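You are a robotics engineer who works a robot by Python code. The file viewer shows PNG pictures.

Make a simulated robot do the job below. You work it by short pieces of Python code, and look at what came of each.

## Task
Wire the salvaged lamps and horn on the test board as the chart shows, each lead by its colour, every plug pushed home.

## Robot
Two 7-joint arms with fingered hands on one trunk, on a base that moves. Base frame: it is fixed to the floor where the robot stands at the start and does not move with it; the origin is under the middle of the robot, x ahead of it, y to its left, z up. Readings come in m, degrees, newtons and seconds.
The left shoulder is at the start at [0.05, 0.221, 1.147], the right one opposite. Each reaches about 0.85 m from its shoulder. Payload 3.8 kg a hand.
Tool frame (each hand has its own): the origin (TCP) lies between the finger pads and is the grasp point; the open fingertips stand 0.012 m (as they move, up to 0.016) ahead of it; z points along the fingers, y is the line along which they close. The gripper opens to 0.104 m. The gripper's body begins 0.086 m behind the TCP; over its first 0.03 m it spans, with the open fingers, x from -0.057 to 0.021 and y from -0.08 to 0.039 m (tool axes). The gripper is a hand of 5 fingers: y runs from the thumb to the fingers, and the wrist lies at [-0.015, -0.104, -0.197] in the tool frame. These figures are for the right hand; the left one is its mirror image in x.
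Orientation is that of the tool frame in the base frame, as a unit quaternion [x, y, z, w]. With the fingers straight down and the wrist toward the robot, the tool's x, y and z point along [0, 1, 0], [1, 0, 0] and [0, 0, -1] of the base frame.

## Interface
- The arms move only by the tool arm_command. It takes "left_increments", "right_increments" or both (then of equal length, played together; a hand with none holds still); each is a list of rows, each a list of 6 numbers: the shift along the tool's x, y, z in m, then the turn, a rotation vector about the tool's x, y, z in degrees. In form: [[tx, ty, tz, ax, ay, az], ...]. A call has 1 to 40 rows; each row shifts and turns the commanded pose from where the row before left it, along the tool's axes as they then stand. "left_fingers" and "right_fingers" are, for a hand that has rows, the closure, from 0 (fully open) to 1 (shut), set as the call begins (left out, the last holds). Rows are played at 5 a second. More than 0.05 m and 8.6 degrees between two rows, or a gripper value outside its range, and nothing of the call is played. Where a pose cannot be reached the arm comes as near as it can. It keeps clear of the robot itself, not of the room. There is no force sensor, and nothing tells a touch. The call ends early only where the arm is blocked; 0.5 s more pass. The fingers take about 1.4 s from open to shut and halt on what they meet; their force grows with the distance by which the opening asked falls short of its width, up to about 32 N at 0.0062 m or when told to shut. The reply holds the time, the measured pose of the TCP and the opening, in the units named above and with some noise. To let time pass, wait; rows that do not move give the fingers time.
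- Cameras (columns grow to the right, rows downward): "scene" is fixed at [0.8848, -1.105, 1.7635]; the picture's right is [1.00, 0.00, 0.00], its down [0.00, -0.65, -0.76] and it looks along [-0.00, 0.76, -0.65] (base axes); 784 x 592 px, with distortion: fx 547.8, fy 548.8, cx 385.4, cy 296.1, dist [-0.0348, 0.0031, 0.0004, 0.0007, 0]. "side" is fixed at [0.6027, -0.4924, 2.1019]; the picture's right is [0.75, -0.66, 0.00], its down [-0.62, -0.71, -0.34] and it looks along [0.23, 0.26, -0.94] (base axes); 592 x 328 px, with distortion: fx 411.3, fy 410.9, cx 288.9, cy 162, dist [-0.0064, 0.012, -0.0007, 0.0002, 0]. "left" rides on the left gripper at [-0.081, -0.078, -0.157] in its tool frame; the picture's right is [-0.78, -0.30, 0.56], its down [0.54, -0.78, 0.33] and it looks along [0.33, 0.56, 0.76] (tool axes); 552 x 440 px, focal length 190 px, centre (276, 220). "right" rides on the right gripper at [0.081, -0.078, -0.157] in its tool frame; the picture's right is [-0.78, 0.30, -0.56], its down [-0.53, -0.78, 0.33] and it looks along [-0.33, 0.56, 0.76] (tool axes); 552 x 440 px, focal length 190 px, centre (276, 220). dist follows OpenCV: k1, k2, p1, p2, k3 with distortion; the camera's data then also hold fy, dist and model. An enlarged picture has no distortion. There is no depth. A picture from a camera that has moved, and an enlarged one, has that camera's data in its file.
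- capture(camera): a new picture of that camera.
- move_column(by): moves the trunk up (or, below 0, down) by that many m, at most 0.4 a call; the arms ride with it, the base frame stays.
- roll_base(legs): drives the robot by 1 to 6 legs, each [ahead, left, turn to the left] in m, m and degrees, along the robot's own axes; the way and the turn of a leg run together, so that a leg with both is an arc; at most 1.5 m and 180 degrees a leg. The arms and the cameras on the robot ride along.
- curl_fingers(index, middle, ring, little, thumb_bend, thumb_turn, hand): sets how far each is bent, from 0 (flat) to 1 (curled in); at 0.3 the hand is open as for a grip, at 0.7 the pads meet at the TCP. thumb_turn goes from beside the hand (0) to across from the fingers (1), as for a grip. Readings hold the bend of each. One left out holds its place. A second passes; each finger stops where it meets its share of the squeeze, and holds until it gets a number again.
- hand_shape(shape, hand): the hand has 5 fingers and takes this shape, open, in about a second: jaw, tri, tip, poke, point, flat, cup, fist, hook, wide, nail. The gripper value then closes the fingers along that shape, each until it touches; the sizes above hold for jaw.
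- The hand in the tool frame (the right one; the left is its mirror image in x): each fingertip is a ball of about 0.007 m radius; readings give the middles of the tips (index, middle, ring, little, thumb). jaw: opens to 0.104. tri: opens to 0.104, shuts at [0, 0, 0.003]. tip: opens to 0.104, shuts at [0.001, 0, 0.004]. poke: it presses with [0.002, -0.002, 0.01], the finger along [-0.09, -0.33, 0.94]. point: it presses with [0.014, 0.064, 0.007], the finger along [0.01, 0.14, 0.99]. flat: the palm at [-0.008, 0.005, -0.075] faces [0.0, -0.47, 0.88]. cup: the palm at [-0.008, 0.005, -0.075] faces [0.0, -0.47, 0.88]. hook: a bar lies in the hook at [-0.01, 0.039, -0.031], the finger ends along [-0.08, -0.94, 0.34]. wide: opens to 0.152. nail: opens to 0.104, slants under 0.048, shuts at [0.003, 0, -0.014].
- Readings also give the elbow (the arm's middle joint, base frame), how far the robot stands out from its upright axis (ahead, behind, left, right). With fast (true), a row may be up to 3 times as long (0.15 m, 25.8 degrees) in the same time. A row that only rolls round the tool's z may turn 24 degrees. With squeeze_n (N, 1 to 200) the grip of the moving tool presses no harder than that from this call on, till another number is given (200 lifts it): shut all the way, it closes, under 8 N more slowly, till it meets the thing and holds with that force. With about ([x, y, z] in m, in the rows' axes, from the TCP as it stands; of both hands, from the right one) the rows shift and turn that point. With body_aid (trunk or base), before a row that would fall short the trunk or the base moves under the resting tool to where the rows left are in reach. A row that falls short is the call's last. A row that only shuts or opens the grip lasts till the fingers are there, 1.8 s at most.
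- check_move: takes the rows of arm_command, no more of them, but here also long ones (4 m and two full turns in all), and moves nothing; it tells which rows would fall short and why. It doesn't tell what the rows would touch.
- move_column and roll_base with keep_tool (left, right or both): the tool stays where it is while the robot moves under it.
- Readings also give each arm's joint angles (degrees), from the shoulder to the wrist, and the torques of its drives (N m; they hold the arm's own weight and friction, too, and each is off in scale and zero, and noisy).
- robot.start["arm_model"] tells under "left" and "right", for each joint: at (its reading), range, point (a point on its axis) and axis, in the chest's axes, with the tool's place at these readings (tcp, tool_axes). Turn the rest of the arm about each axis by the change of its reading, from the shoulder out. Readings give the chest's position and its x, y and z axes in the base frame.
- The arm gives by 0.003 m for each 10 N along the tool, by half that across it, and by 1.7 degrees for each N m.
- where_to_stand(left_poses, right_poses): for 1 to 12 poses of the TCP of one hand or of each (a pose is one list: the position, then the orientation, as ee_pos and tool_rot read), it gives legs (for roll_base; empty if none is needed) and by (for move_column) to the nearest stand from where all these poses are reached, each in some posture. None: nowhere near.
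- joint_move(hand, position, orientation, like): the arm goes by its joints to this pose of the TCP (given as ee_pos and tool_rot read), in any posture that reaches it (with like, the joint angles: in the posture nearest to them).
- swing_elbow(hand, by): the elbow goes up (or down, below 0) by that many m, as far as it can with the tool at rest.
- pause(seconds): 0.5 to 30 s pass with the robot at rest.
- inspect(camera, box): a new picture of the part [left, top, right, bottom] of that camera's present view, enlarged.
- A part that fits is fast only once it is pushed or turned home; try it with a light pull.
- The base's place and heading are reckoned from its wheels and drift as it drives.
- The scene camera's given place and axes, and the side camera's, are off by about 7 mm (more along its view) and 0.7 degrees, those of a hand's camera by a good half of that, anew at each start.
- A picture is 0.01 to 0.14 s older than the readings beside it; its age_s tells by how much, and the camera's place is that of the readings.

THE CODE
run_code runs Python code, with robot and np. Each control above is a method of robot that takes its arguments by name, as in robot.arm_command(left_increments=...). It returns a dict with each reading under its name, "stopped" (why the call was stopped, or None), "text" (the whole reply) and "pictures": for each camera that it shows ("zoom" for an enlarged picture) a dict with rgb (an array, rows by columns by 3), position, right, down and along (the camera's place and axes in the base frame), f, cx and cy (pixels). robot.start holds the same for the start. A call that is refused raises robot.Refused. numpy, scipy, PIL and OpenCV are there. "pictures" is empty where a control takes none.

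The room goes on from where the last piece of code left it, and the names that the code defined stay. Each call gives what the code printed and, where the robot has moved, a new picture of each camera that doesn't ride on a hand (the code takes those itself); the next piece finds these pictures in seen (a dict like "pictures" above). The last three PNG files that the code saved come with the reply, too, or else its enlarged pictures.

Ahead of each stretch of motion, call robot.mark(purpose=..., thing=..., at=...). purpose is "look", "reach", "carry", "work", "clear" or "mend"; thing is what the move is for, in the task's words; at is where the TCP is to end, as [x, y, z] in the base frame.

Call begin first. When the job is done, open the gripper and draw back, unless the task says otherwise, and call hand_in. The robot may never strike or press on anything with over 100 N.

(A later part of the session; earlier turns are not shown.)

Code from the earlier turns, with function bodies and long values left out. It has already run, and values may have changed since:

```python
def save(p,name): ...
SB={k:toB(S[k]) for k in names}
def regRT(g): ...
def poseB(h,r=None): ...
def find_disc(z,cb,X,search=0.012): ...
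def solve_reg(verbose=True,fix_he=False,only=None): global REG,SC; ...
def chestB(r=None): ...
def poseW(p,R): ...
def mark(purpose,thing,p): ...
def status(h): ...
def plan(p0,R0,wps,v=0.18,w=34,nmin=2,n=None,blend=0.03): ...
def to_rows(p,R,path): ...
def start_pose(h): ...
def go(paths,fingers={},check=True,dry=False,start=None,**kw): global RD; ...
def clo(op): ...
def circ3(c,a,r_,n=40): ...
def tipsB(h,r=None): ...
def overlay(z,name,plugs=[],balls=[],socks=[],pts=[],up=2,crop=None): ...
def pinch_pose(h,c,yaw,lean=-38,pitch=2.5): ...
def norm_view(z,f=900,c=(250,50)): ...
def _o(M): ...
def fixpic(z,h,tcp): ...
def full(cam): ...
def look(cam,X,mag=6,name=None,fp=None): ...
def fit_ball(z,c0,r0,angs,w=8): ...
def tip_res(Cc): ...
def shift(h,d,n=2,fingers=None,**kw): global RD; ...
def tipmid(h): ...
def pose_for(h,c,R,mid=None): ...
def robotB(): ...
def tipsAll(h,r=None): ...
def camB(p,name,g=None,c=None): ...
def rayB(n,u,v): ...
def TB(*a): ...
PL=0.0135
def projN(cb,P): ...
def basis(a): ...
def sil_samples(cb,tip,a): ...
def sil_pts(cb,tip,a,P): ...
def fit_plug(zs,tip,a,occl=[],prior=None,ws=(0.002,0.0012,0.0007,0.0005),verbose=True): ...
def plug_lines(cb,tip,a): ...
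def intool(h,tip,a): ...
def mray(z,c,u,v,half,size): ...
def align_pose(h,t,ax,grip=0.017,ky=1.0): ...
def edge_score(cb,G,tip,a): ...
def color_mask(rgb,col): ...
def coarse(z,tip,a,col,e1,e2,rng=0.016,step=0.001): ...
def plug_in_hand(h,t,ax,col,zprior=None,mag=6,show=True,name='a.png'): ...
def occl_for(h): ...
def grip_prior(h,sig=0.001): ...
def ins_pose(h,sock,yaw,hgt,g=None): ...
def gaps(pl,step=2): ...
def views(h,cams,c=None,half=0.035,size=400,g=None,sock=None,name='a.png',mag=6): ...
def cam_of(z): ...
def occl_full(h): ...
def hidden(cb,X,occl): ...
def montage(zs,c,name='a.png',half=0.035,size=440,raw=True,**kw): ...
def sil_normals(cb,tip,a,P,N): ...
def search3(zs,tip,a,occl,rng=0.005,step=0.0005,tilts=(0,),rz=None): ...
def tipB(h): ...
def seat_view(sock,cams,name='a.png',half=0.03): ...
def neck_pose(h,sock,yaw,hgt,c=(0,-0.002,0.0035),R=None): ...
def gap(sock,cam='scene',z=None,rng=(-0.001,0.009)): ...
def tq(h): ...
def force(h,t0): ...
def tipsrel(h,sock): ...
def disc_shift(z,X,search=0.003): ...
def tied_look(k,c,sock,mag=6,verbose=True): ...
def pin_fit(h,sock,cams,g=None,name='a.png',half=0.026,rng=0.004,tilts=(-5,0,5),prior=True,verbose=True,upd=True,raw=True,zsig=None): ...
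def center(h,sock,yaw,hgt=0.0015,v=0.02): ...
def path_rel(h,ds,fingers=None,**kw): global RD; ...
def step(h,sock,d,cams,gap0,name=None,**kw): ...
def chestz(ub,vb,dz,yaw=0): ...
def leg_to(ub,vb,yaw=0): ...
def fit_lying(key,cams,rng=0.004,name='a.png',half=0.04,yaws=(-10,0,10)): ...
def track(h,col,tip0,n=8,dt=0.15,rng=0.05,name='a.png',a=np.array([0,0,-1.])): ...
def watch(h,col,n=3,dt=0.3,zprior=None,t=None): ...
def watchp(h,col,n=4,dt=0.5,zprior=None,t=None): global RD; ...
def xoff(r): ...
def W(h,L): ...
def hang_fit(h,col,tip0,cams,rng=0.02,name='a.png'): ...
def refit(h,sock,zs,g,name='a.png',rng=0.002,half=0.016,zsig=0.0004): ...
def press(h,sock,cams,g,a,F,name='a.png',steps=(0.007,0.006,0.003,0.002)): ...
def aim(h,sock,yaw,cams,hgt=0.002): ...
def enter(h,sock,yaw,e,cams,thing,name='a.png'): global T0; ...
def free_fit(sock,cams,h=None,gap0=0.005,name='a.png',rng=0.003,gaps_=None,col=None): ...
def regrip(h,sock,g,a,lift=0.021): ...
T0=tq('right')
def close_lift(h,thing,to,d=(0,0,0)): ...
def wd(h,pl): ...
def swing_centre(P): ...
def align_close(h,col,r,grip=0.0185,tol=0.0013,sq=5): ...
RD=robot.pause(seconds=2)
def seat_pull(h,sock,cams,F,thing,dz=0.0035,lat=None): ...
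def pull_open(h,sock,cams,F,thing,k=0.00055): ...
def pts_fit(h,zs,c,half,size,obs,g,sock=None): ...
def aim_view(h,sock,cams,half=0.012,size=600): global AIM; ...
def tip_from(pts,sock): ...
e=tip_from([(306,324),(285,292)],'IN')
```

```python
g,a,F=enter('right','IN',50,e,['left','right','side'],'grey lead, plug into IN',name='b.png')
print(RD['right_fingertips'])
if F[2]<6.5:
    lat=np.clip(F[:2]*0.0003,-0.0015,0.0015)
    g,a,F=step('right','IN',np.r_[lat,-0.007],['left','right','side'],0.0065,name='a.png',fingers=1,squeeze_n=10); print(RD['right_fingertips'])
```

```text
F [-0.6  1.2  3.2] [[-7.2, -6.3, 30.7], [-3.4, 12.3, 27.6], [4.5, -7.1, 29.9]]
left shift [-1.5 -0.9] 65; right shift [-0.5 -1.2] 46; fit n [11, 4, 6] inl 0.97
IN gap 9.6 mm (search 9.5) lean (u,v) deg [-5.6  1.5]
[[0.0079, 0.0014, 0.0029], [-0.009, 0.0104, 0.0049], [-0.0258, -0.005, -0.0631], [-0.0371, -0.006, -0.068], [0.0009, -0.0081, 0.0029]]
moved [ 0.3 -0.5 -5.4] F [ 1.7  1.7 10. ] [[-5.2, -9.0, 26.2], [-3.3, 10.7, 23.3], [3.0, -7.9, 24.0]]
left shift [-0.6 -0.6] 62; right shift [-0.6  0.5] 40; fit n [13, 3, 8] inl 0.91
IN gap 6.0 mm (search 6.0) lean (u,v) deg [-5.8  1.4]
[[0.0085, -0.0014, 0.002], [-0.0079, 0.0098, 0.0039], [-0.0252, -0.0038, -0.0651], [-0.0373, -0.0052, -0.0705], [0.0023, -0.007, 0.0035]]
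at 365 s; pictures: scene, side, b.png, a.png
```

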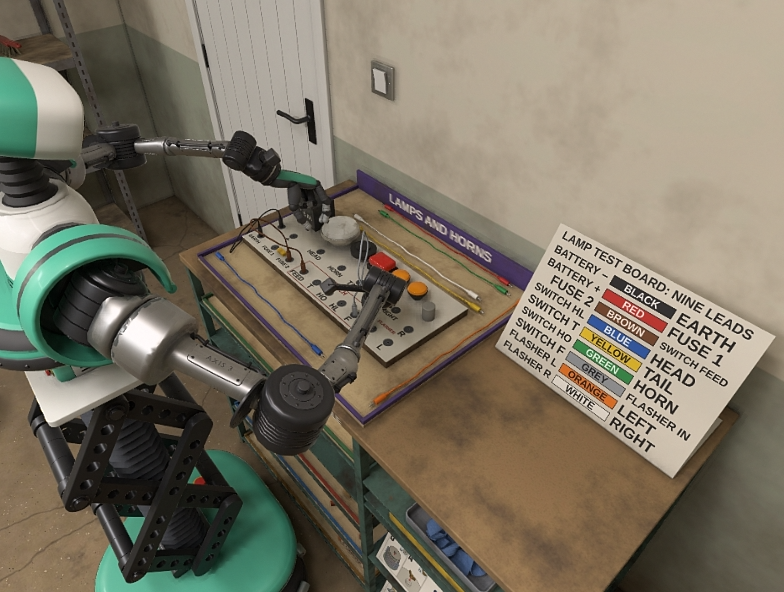

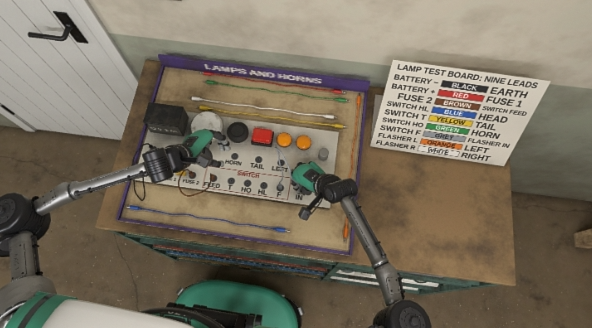

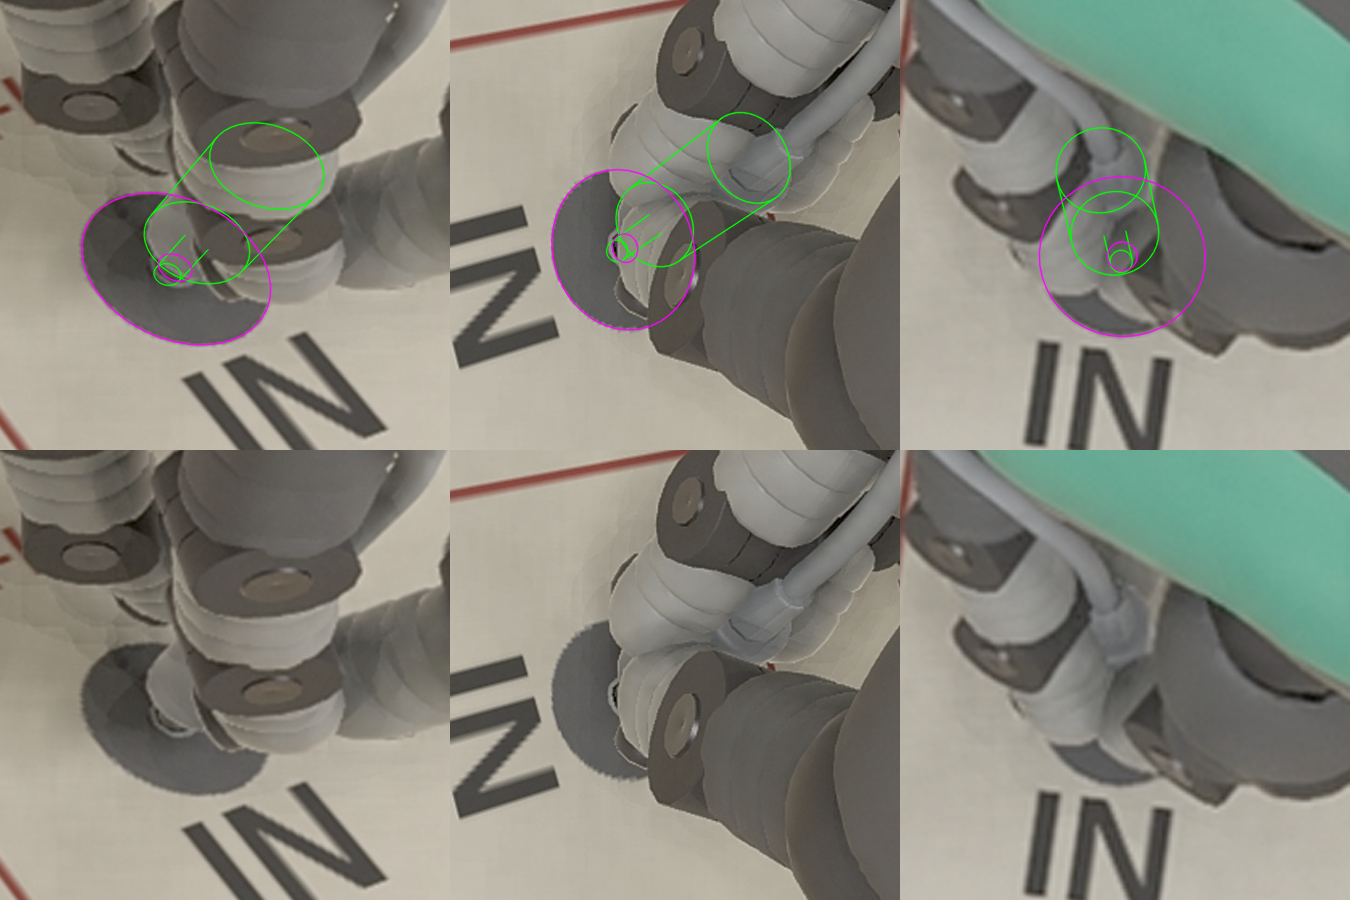

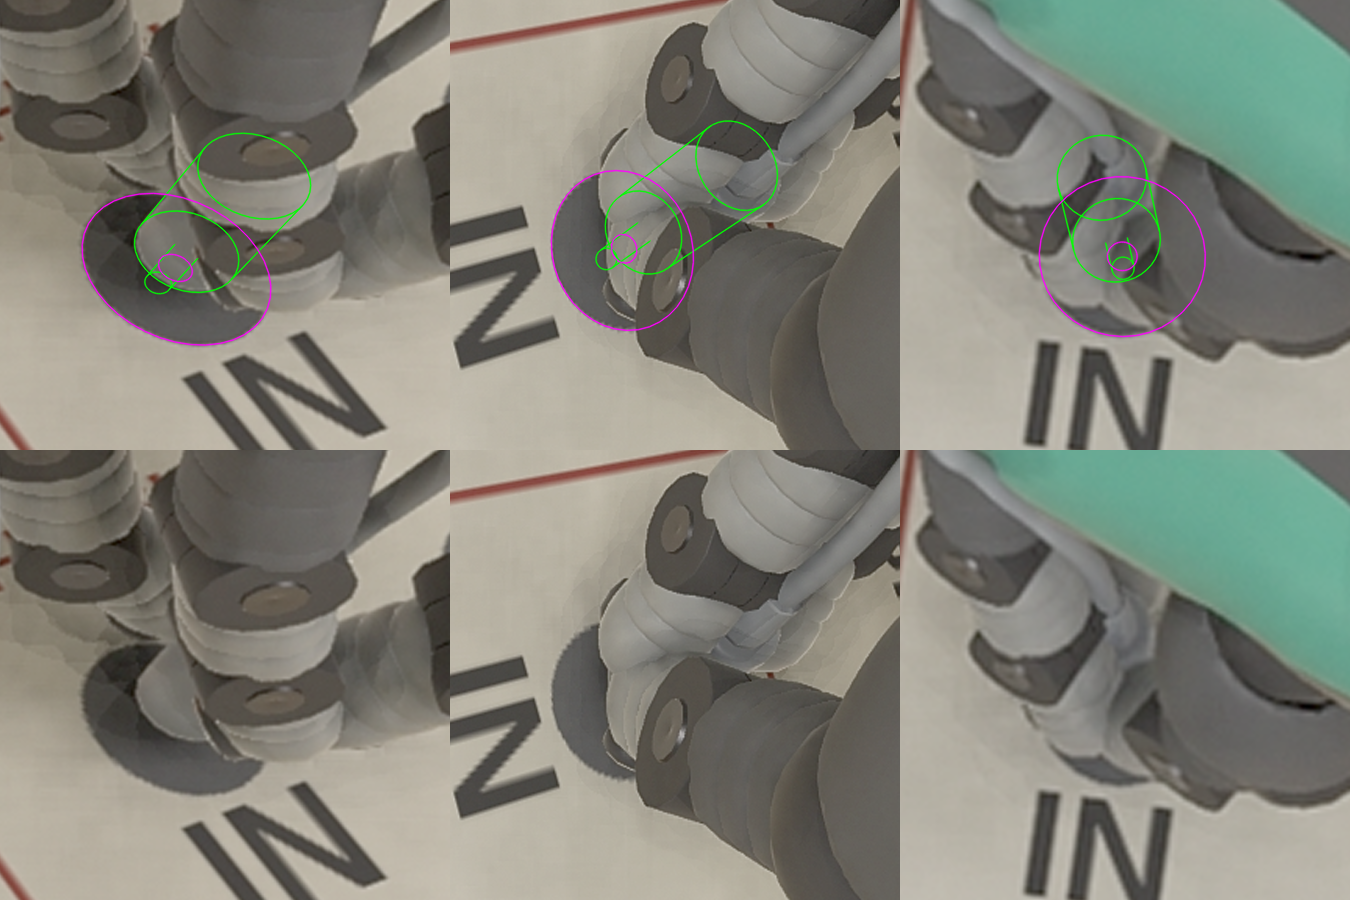

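```python
for dz in(0.006,0.004):
    lat=np.clip(F[:2]*0.0003,-0.0015,0.0015)
    g,a,F=step('right','IN',np.r_[lat,-dz],['left','right','side'],max(g-0.0035,0.0003),name='a.png'); print(RD['right_fingertips'])
    if F[2]>15.5 or min(t[2] for t in tipsrel('right','IN'))<13: break
```

```text
moved [ 0.9 -0.1 -2.7] F [ 3.4 -1.1 13.9] [[-3.1, -9.5, 23.5], [-2.0, 10.1, 20.7], [5.7, -9.4, 22.2]]
left shift [-0.6 -0.6] 53; right shift [-1.4  0.2] 32; fit n [12, 1, 6] inl 0.97
IN gap 5.1 mm (search 5.0) lean (u,v) deg [-4.6  3.4]
[[0.0081, -0.0026, 0.0019], [-0.0078, 0.0091, 0.0038], [-0.0252, -0.0038, -0.0651], [-0.0369, -0.0058, -0.0703], [0.0022, -0.0093, 0.0026]]
moved [-1.4  0.2 -5.9] F [ 2.1 -1.4 15.1] [[-4.5, -9.3, 17.6], [-3.4, 10.3, 14.8], [4.0, -8.1, 16.6]]
left shift [-0.7 -1. ] 47; fit n [5, 1, 2] inl 0.94
IN gap 3.6 mm (search 4.0) lean (u,v) deg [-3.7  0.5]
[[0.0081, -0.0026, 0.0019], [-0.0078, 0.0091, 0.0038], [-0.0252, -0.0038, -0.0651], [-0.0369, -0.0058, -0.0703], [0.0017, -0.0083, 0.0022]]
at 367 s; pictures: scene, side, a.png
```

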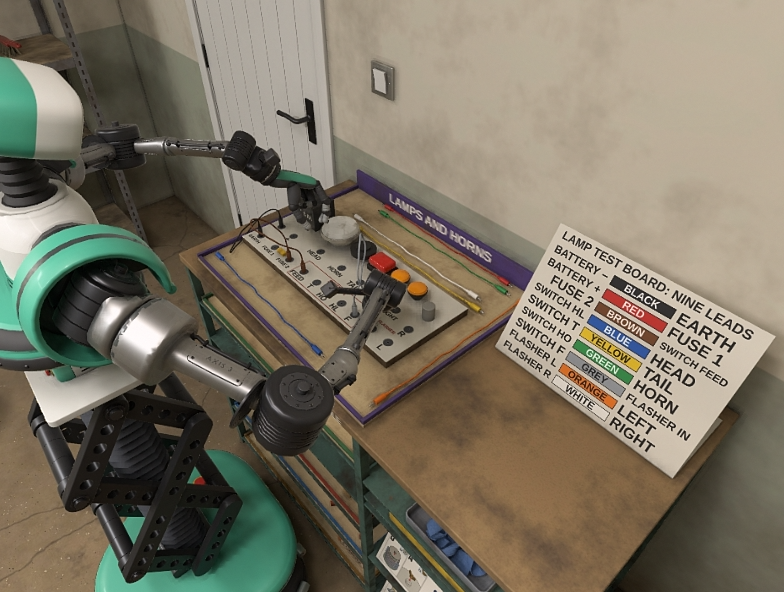

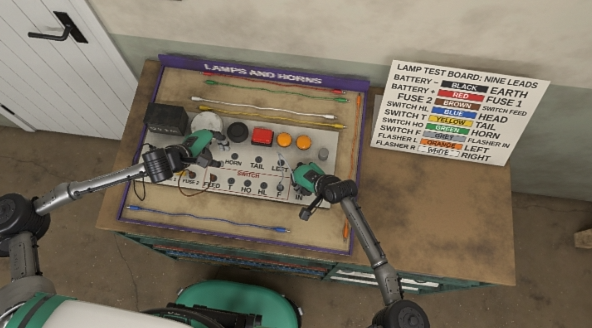

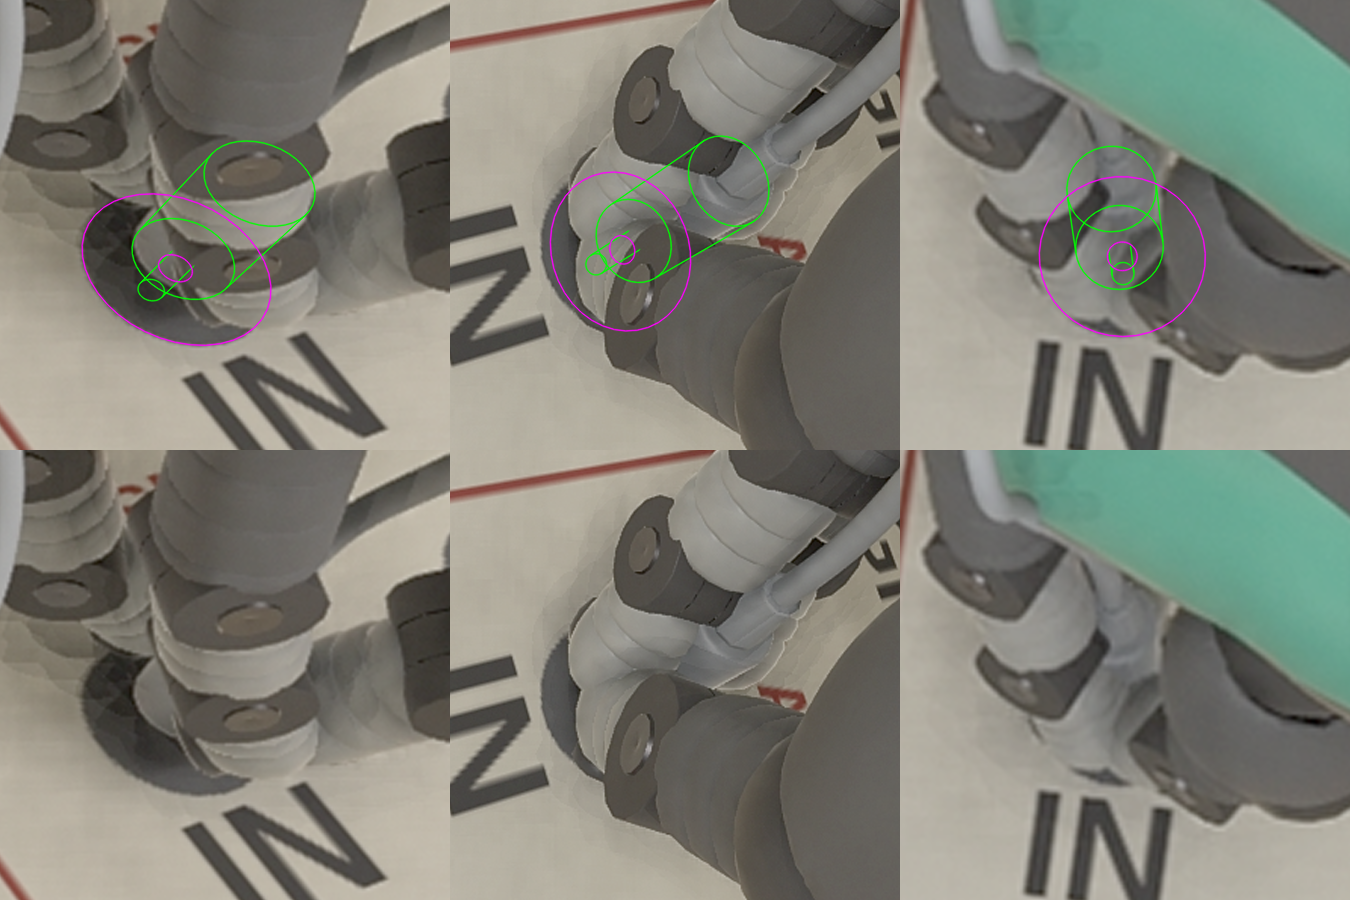

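```python
mark('mend','grey lead in IN (not yet home)',poseB('right')[0]+[0,0,0.009])
shift('right',[0,0,0.009],n=3,fingers=clo(0.024))
print(force('right',T0).round(1),tipsrel('right','IN'),RD['right_opening'])
g,a=free_fit('IN',['left','right','side'],'right',gap0=0.004,name='b.png')
```

```text
[-0.1  0.1  0.3] [[-20.4, 3.3, 19.2], [-9.3, 16.4, 17.8], [14.8, -14.2, 19.4]] 0.0259
left shift [ 0.1 -1.1] 45; right shift [-0.2  0.7] 50; fit n [35, 25, 21] inl 0.97
IN gap 5.2 mm (search 5.0) lean (u,v) deg [-1.1 -0.3]
at 368 s; pictures: scene, side, b.png
```

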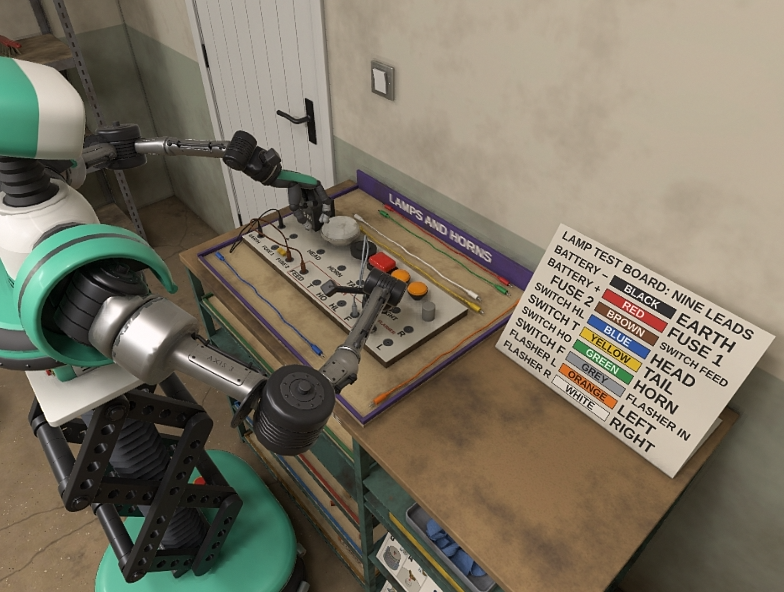

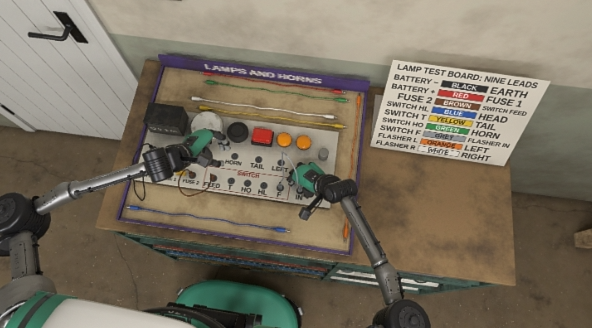

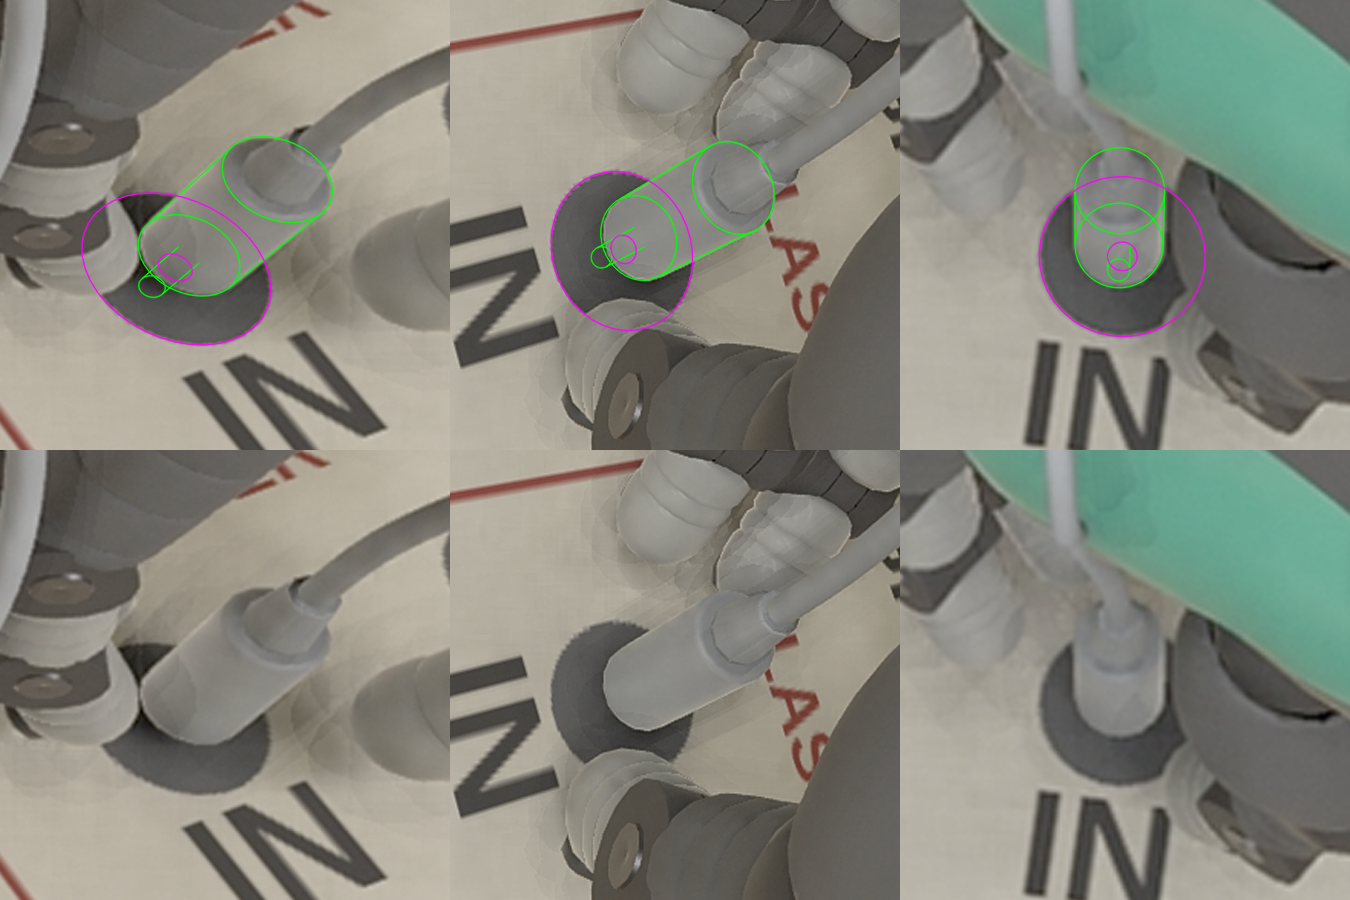

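```python
def regrip(h,sock,g,a,lift=0.021,op=0.0025,sq=12):
    p,R=poseB(h); X=SB[sock]; hz=g+lift; c=X+np.r_[-a[:2]*(hz+0.004),hz]
    pt=c-R@np.array([0,-0.0005,0.0035])
    go({h:[(pt,R)]},v=0.03,check=False)
    p,R=poseB(h); ct=R.T@(c-p); print('plug in tool by readings',(ct*1e3).round(1))
    z=look(h,X+[0,0,0.015],5); f=find_disc(z,cam_of(z),X,0.004)
    if f is not None and f[2]>=30: ct=R.T@(c+f[0]-X-p); print('by camera',(ct*1e3).round(1),f[2])
    d=R@np.r_[ct[0],ct[1]+0.0005,0] if abs(ct[0])>0.0007 or abs(ct[1]+0.0005)>0.0015 else np.zeros(3)
    shift(h,d,n=1,fingers=clo(op),squeeze_n=sq)
    if RD[h+'_opening']>0.008: shift(h,[0,0,0],n=1)
    print(RD[h+'_opening'],RD[h+'_fingertips'],tipsrel(h,sock))
regrip('right','IN',g,a); T0=tq('right')
g,a=free_fit('IN',['left','right','side'],'right',gap0=g,name='b.png')
```

```text
plug in tool by readings [ 0.6 -0.2  4.1]
by camera [ 0.5 -0.8  4.1] 49
0.0055 [[0.01, 0.0093, 0.0035], [-0.0089, 0.0051, 0.0025], [-0.0248, -0.0067, -0.0608], [-0.0367, -0.008, -0.0671], [0.001, -0.0103, 0.0022]] [[-13.3, -1.2, 27.6], [2.1, 10.5, 27.0], [7.5, -6.9, 27.8]]
left shift [ 0. -1.] 60; right shift [-0.2  0.4] 53; fit n [7, 18, 16] inl 0.98
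IN gap 9.5 mm (search 9.5) lean (u,v) deg [-1.  -7.2]
at 371 s; pictures: scene, side, b.png
```

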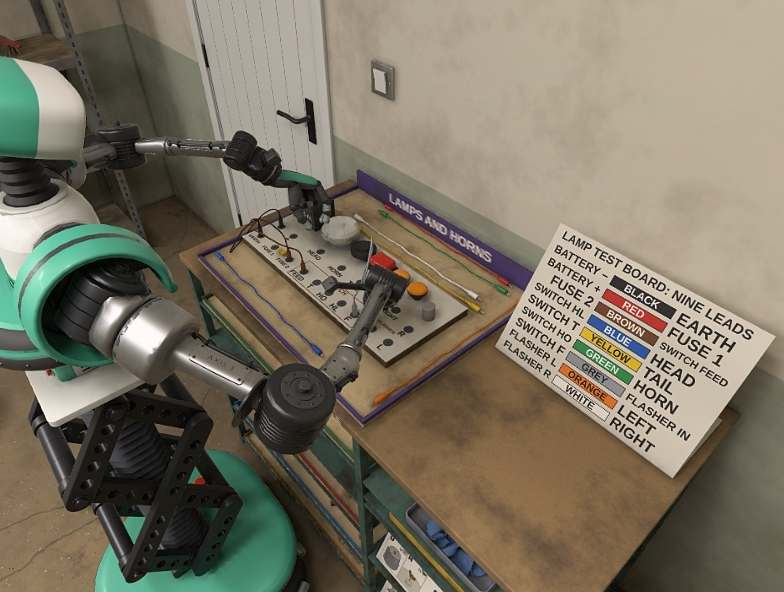

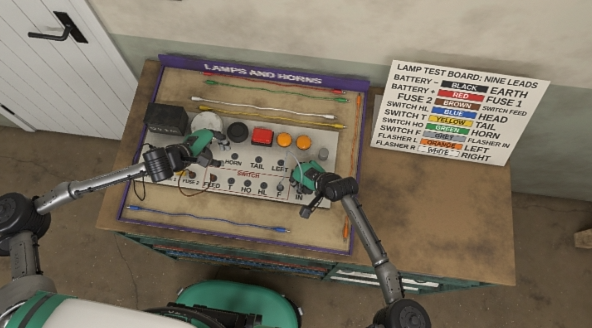

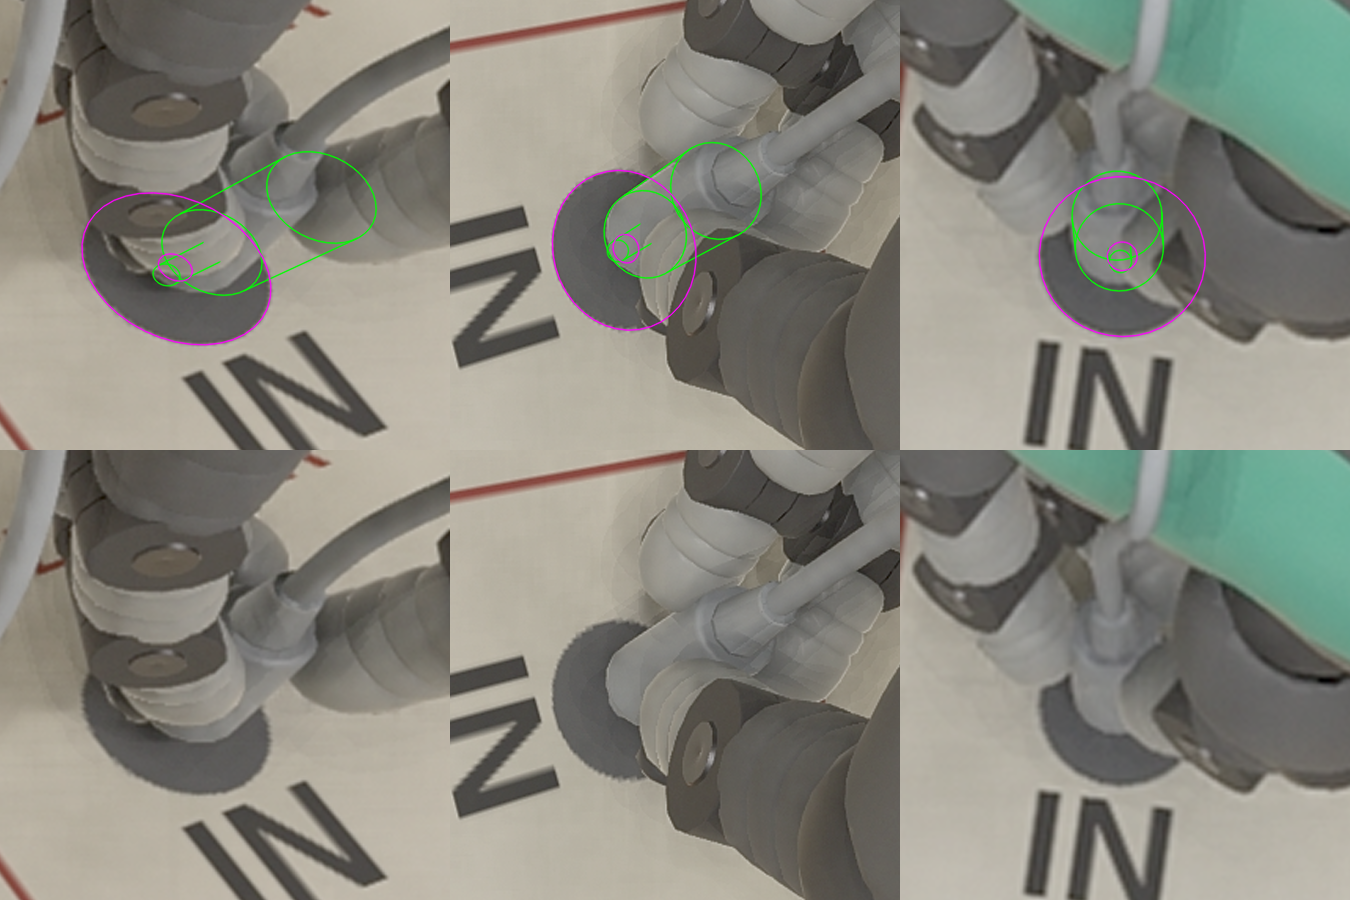

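```python
def pstep(h,sock,d,**kw):
    p0=poseB(h)[0]; shift(h,d,n=3,**kw); F=force(h,T0)
    print('cmd',(np.array(d)*1e3).round(1),'moved',((poseB(h)[0]-p0)*1e3).round(1),'F',F.round(1),tipsrel(h,sock),np.array(RD[h+'_fingertips'])[[0,1,4],1]); return F
mark('work','grey lead, press the plug home in IN',poseB('right')[0]-[0,0,0.005])
F=pstep('right','IN',[0.0003,0,-0.009])
F=pstep('right','IN',np.r_[np.clip(F[:2]*0.0003,-0.0015,0.0015),-0.005])
zs=[look(k,SB['IN']+[0,0,0.015],6) for k in('left','right','side')]
X=SB['IN']; montage(zs,X+[0,0,0.015],half=0.03,size=450,plugs=[(X-[0,0,PL],np.array([0,0,-1.]))],socks=[X])
```

```text
cmd [ 0.3  0.  -9. ] moved [ 1.6  0.6 -3.3] F [ 1.4 -3.4 12. ] [[-11.0, -0.6, 25.4], [4.8, 10.9, 23.4], [9.1, -5.3, 25.1]] [ 0.0088  0.0041 -0.0095]
cmd [ 0.4 -1.  -5. ] moved [-1.3 -0.3 -4.8] F [ 2.3 -3.2 14.2] [[-12.3, -1.0, 20.6], [3.7, 10.3, 20.7], [8.4, -3.5, 19.0]] [ 0.0088  0.0038 -0.0087]
at 373 s; pictures: scene, side, a.png
```

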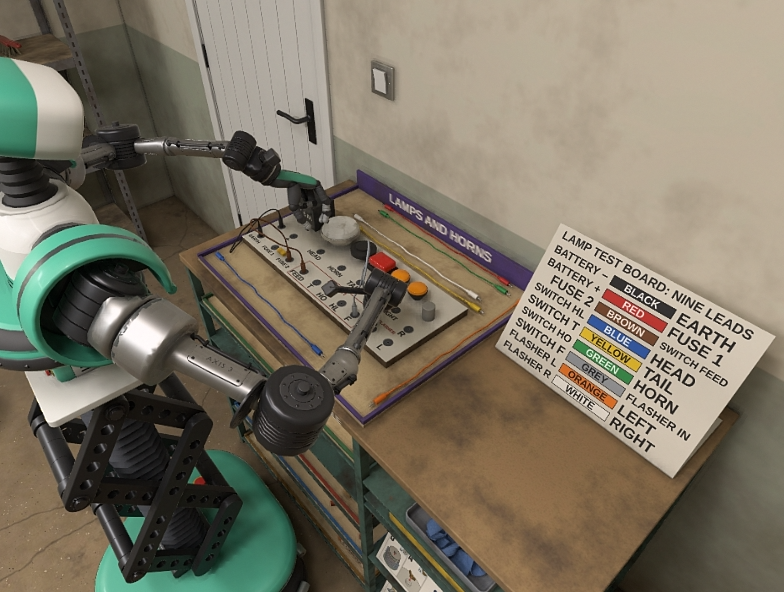

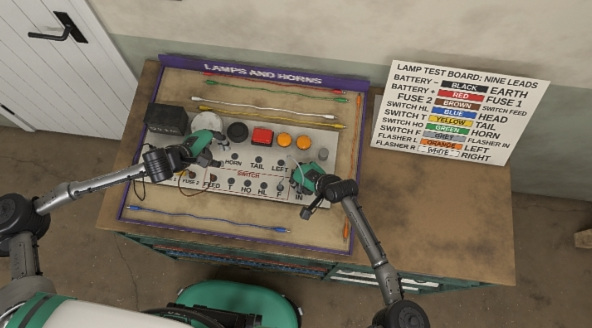

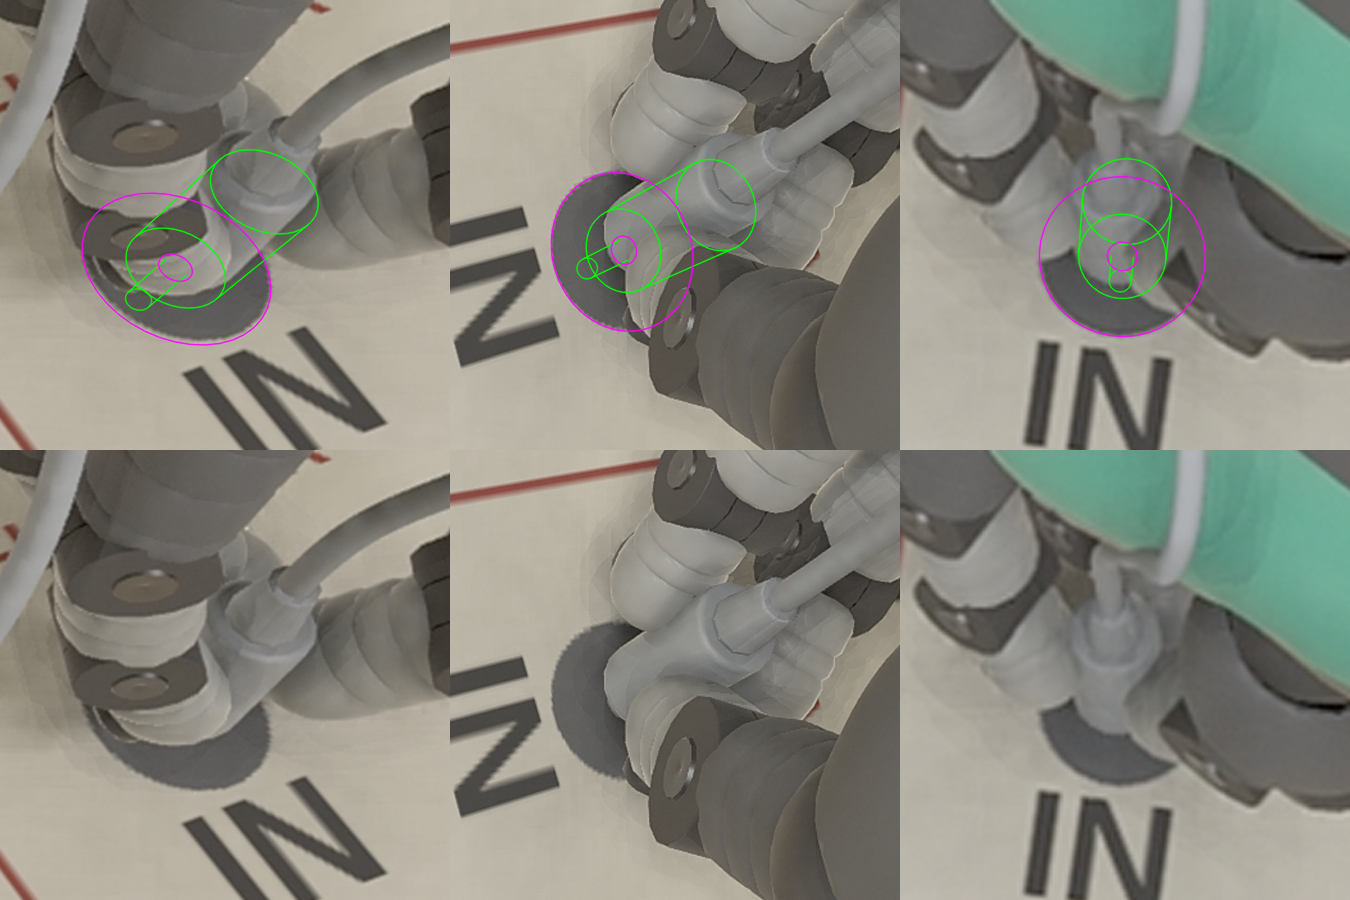

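```python
F=pstep('right','IN',[0.0014,-0.002,-0.001])
zs=[look(k,SB['IN']+[0,0,0.015],6) for k in('left','right','side')]
X=SB['IN']; montage(zs,X+[0,0,0.015],half=0.03,size=450,plugs=[(X-[0,0,PL],np.array([0,0,-1.]))],socks=[X])
```

```text
cmd [ 1.4 -2.  -1. ] moved [ 1.1 -0.8 -0.6] F [ 0.2  0.6 11.7] [[-11.2, -1.7, 20.0], [4.8, 9.5, 20.1], [9.1, -4.3, 19.1]] [ 0.0088  0.0038 -0.0084]
at 374 s; pictures: scene, side, a.png
```

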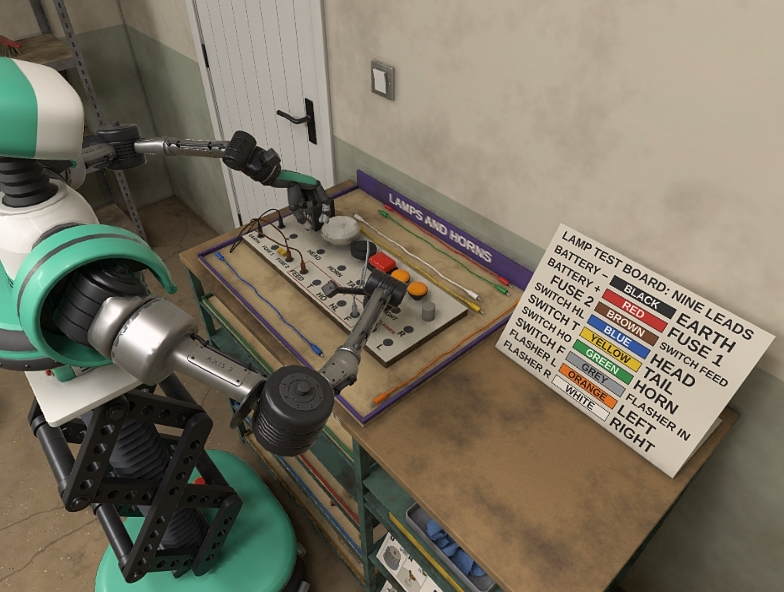

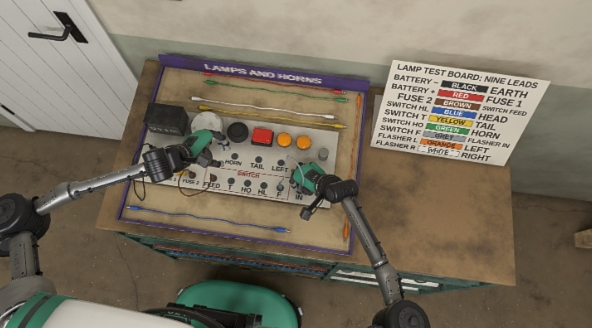

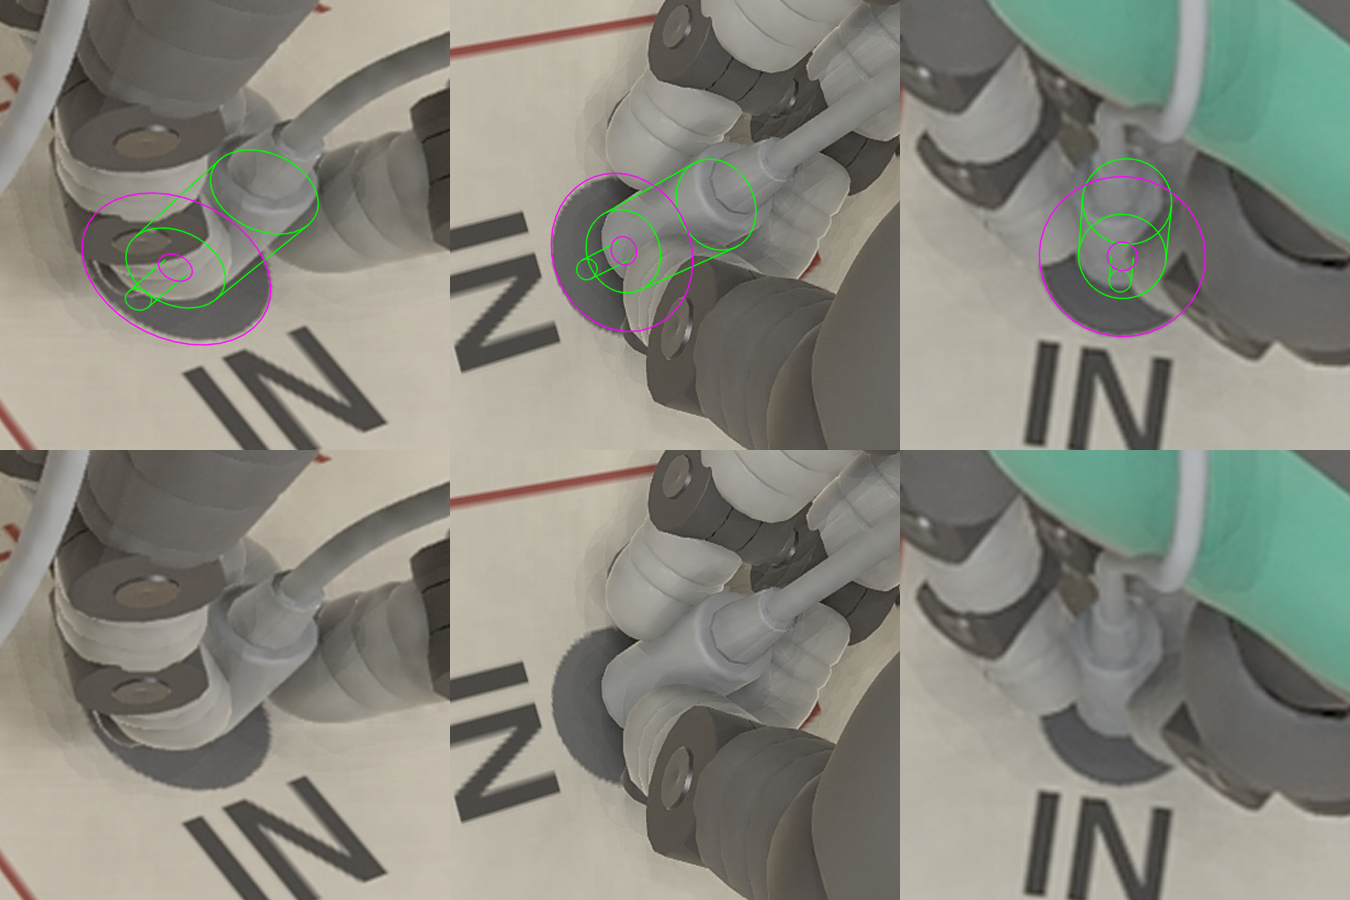

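```python
F=pstep('right','IN',[0.0007,-0.0004,-0.0045])
zs=[look(k,SB['IN']+[0,0,0.015],6) for k in('left','right','side')]
X=SB['IN']; montage(zs,X+[0,0,0.015],half=0.03,size=450,plugs=[(X-[0,0,PL],np.array([0,0,-1.]))],socks=[X])
```

```text
cmd [ 0.7 -0.4 -4.5] moved [ 0.7 -1.4 -3.8] F [-0.2  0.3 11.7] [[-11.0, -1.3, 15.0], [5.7, 8.7, 15.1], [9.8, -5.6, 15.3]] [ 0.0103  0.0039 -0.0084]
at 374 s; pictures: scene, side, a.png
```

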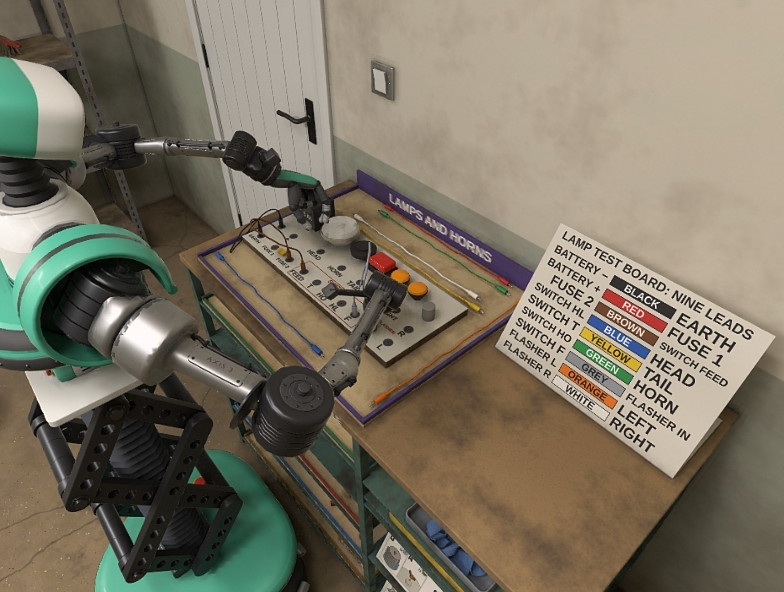

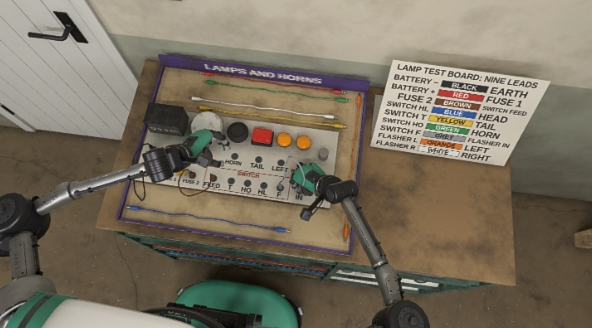

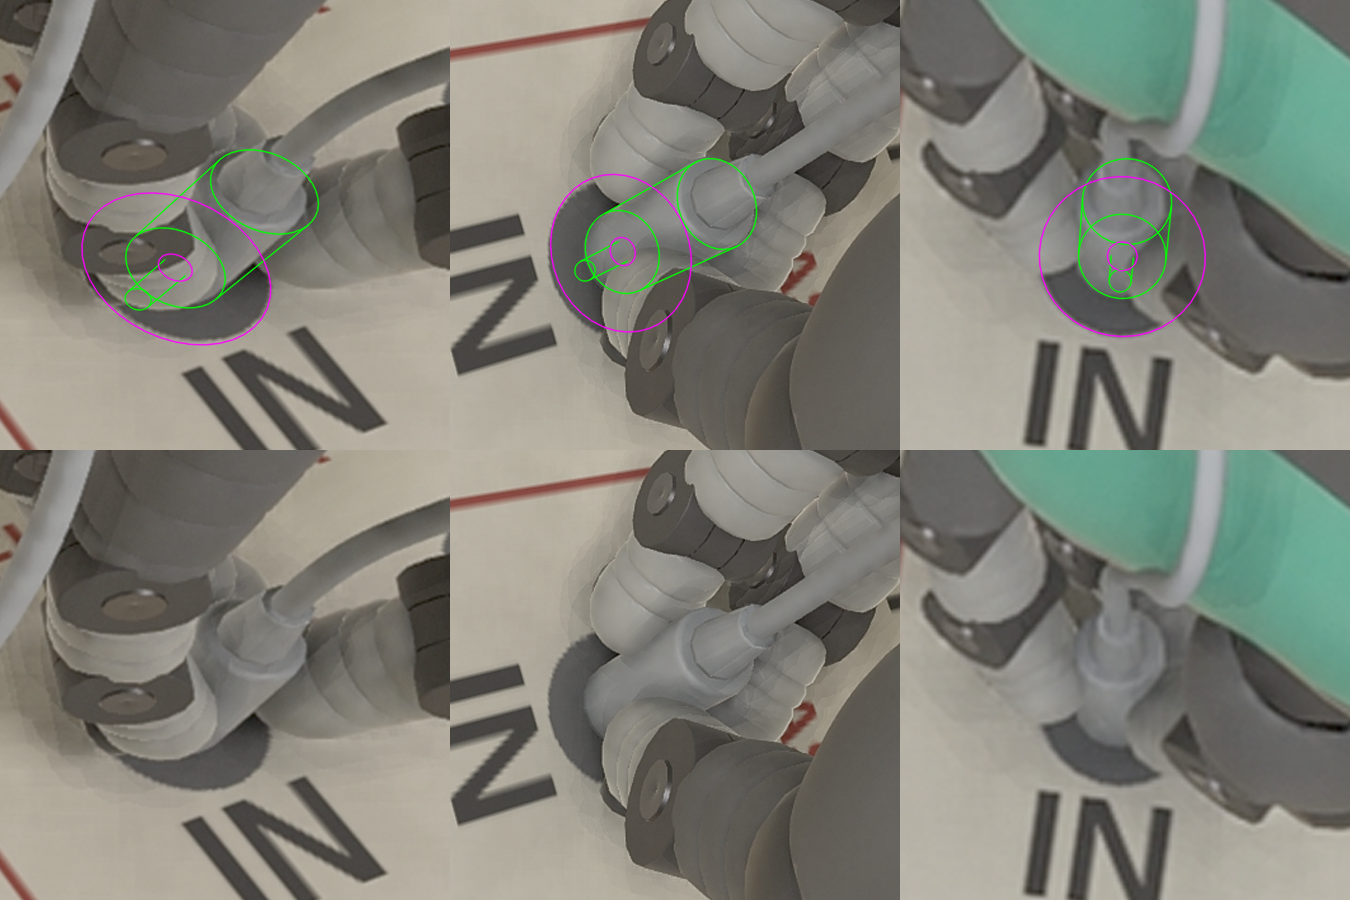

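```python
def pull_open(h,sock,cams,F,thing,k=0.00055):
    mark('work',thing+', light pull',poseB(h)[0]+[0,0,0.001])
    shift(h,[0,0,F[2]*k+0.002],n=3,squeeze_n=6); F=force(h,T0); print('pull',F.round(1),tipsrel(h,sock))
    if F[2]>-1.5: shift(h,[0,0,min((F[2]+3)*k,0.003)],n=1); F=force(h,T0); print('pull',F.round(1),tipsrel(h,sock))
    mark('clear',thing,poseB(h)[0]+[0,0,0.05])
    shift(h,[0,0,0],n=1,fingers=clo(0.028)); print(RD[h+'_opening'])
    return free_fit(sock,cams,h,gap0=0.0003,name='a.png')
F=pstep('right','IN',[0,0,-0.0025])
g,a=pull_open('right','IN',['left','right','side'],F,'grey lead in IN',k=0.0006)
z=full('left'); save(z,'b.png'); z=full('right'); save(z,'c.png')
```

```text
cmd [ 0.   0.  -2.5] moved [-0.3  1.8 -1.2] F [ 1.  -1.4 15.9] [[-10.0, -1.7, 14.6], [5.4, 10.5, 13.9], [9.5, -3.8, 14.1]] [ 0.0079  0.0039 -0.0084]
pull [ 1.   2.1 -1.8] [[-11.2, -1.1, 13.8], [5.0, 9.4, 12.8], [9.6, -6.7, 13.9]]
0.0291
left shift [-0.9 -0.4] 49; right shift [-0.4 -0.2] 68; fit n [25, 16, 24] inl 0.93
IN gap 0.4 mm (search 0.5) lean (u,v) deg [-0.8 -1.4]
at 378 s; pictures: scene, side, a.png, b.png, c.png
```

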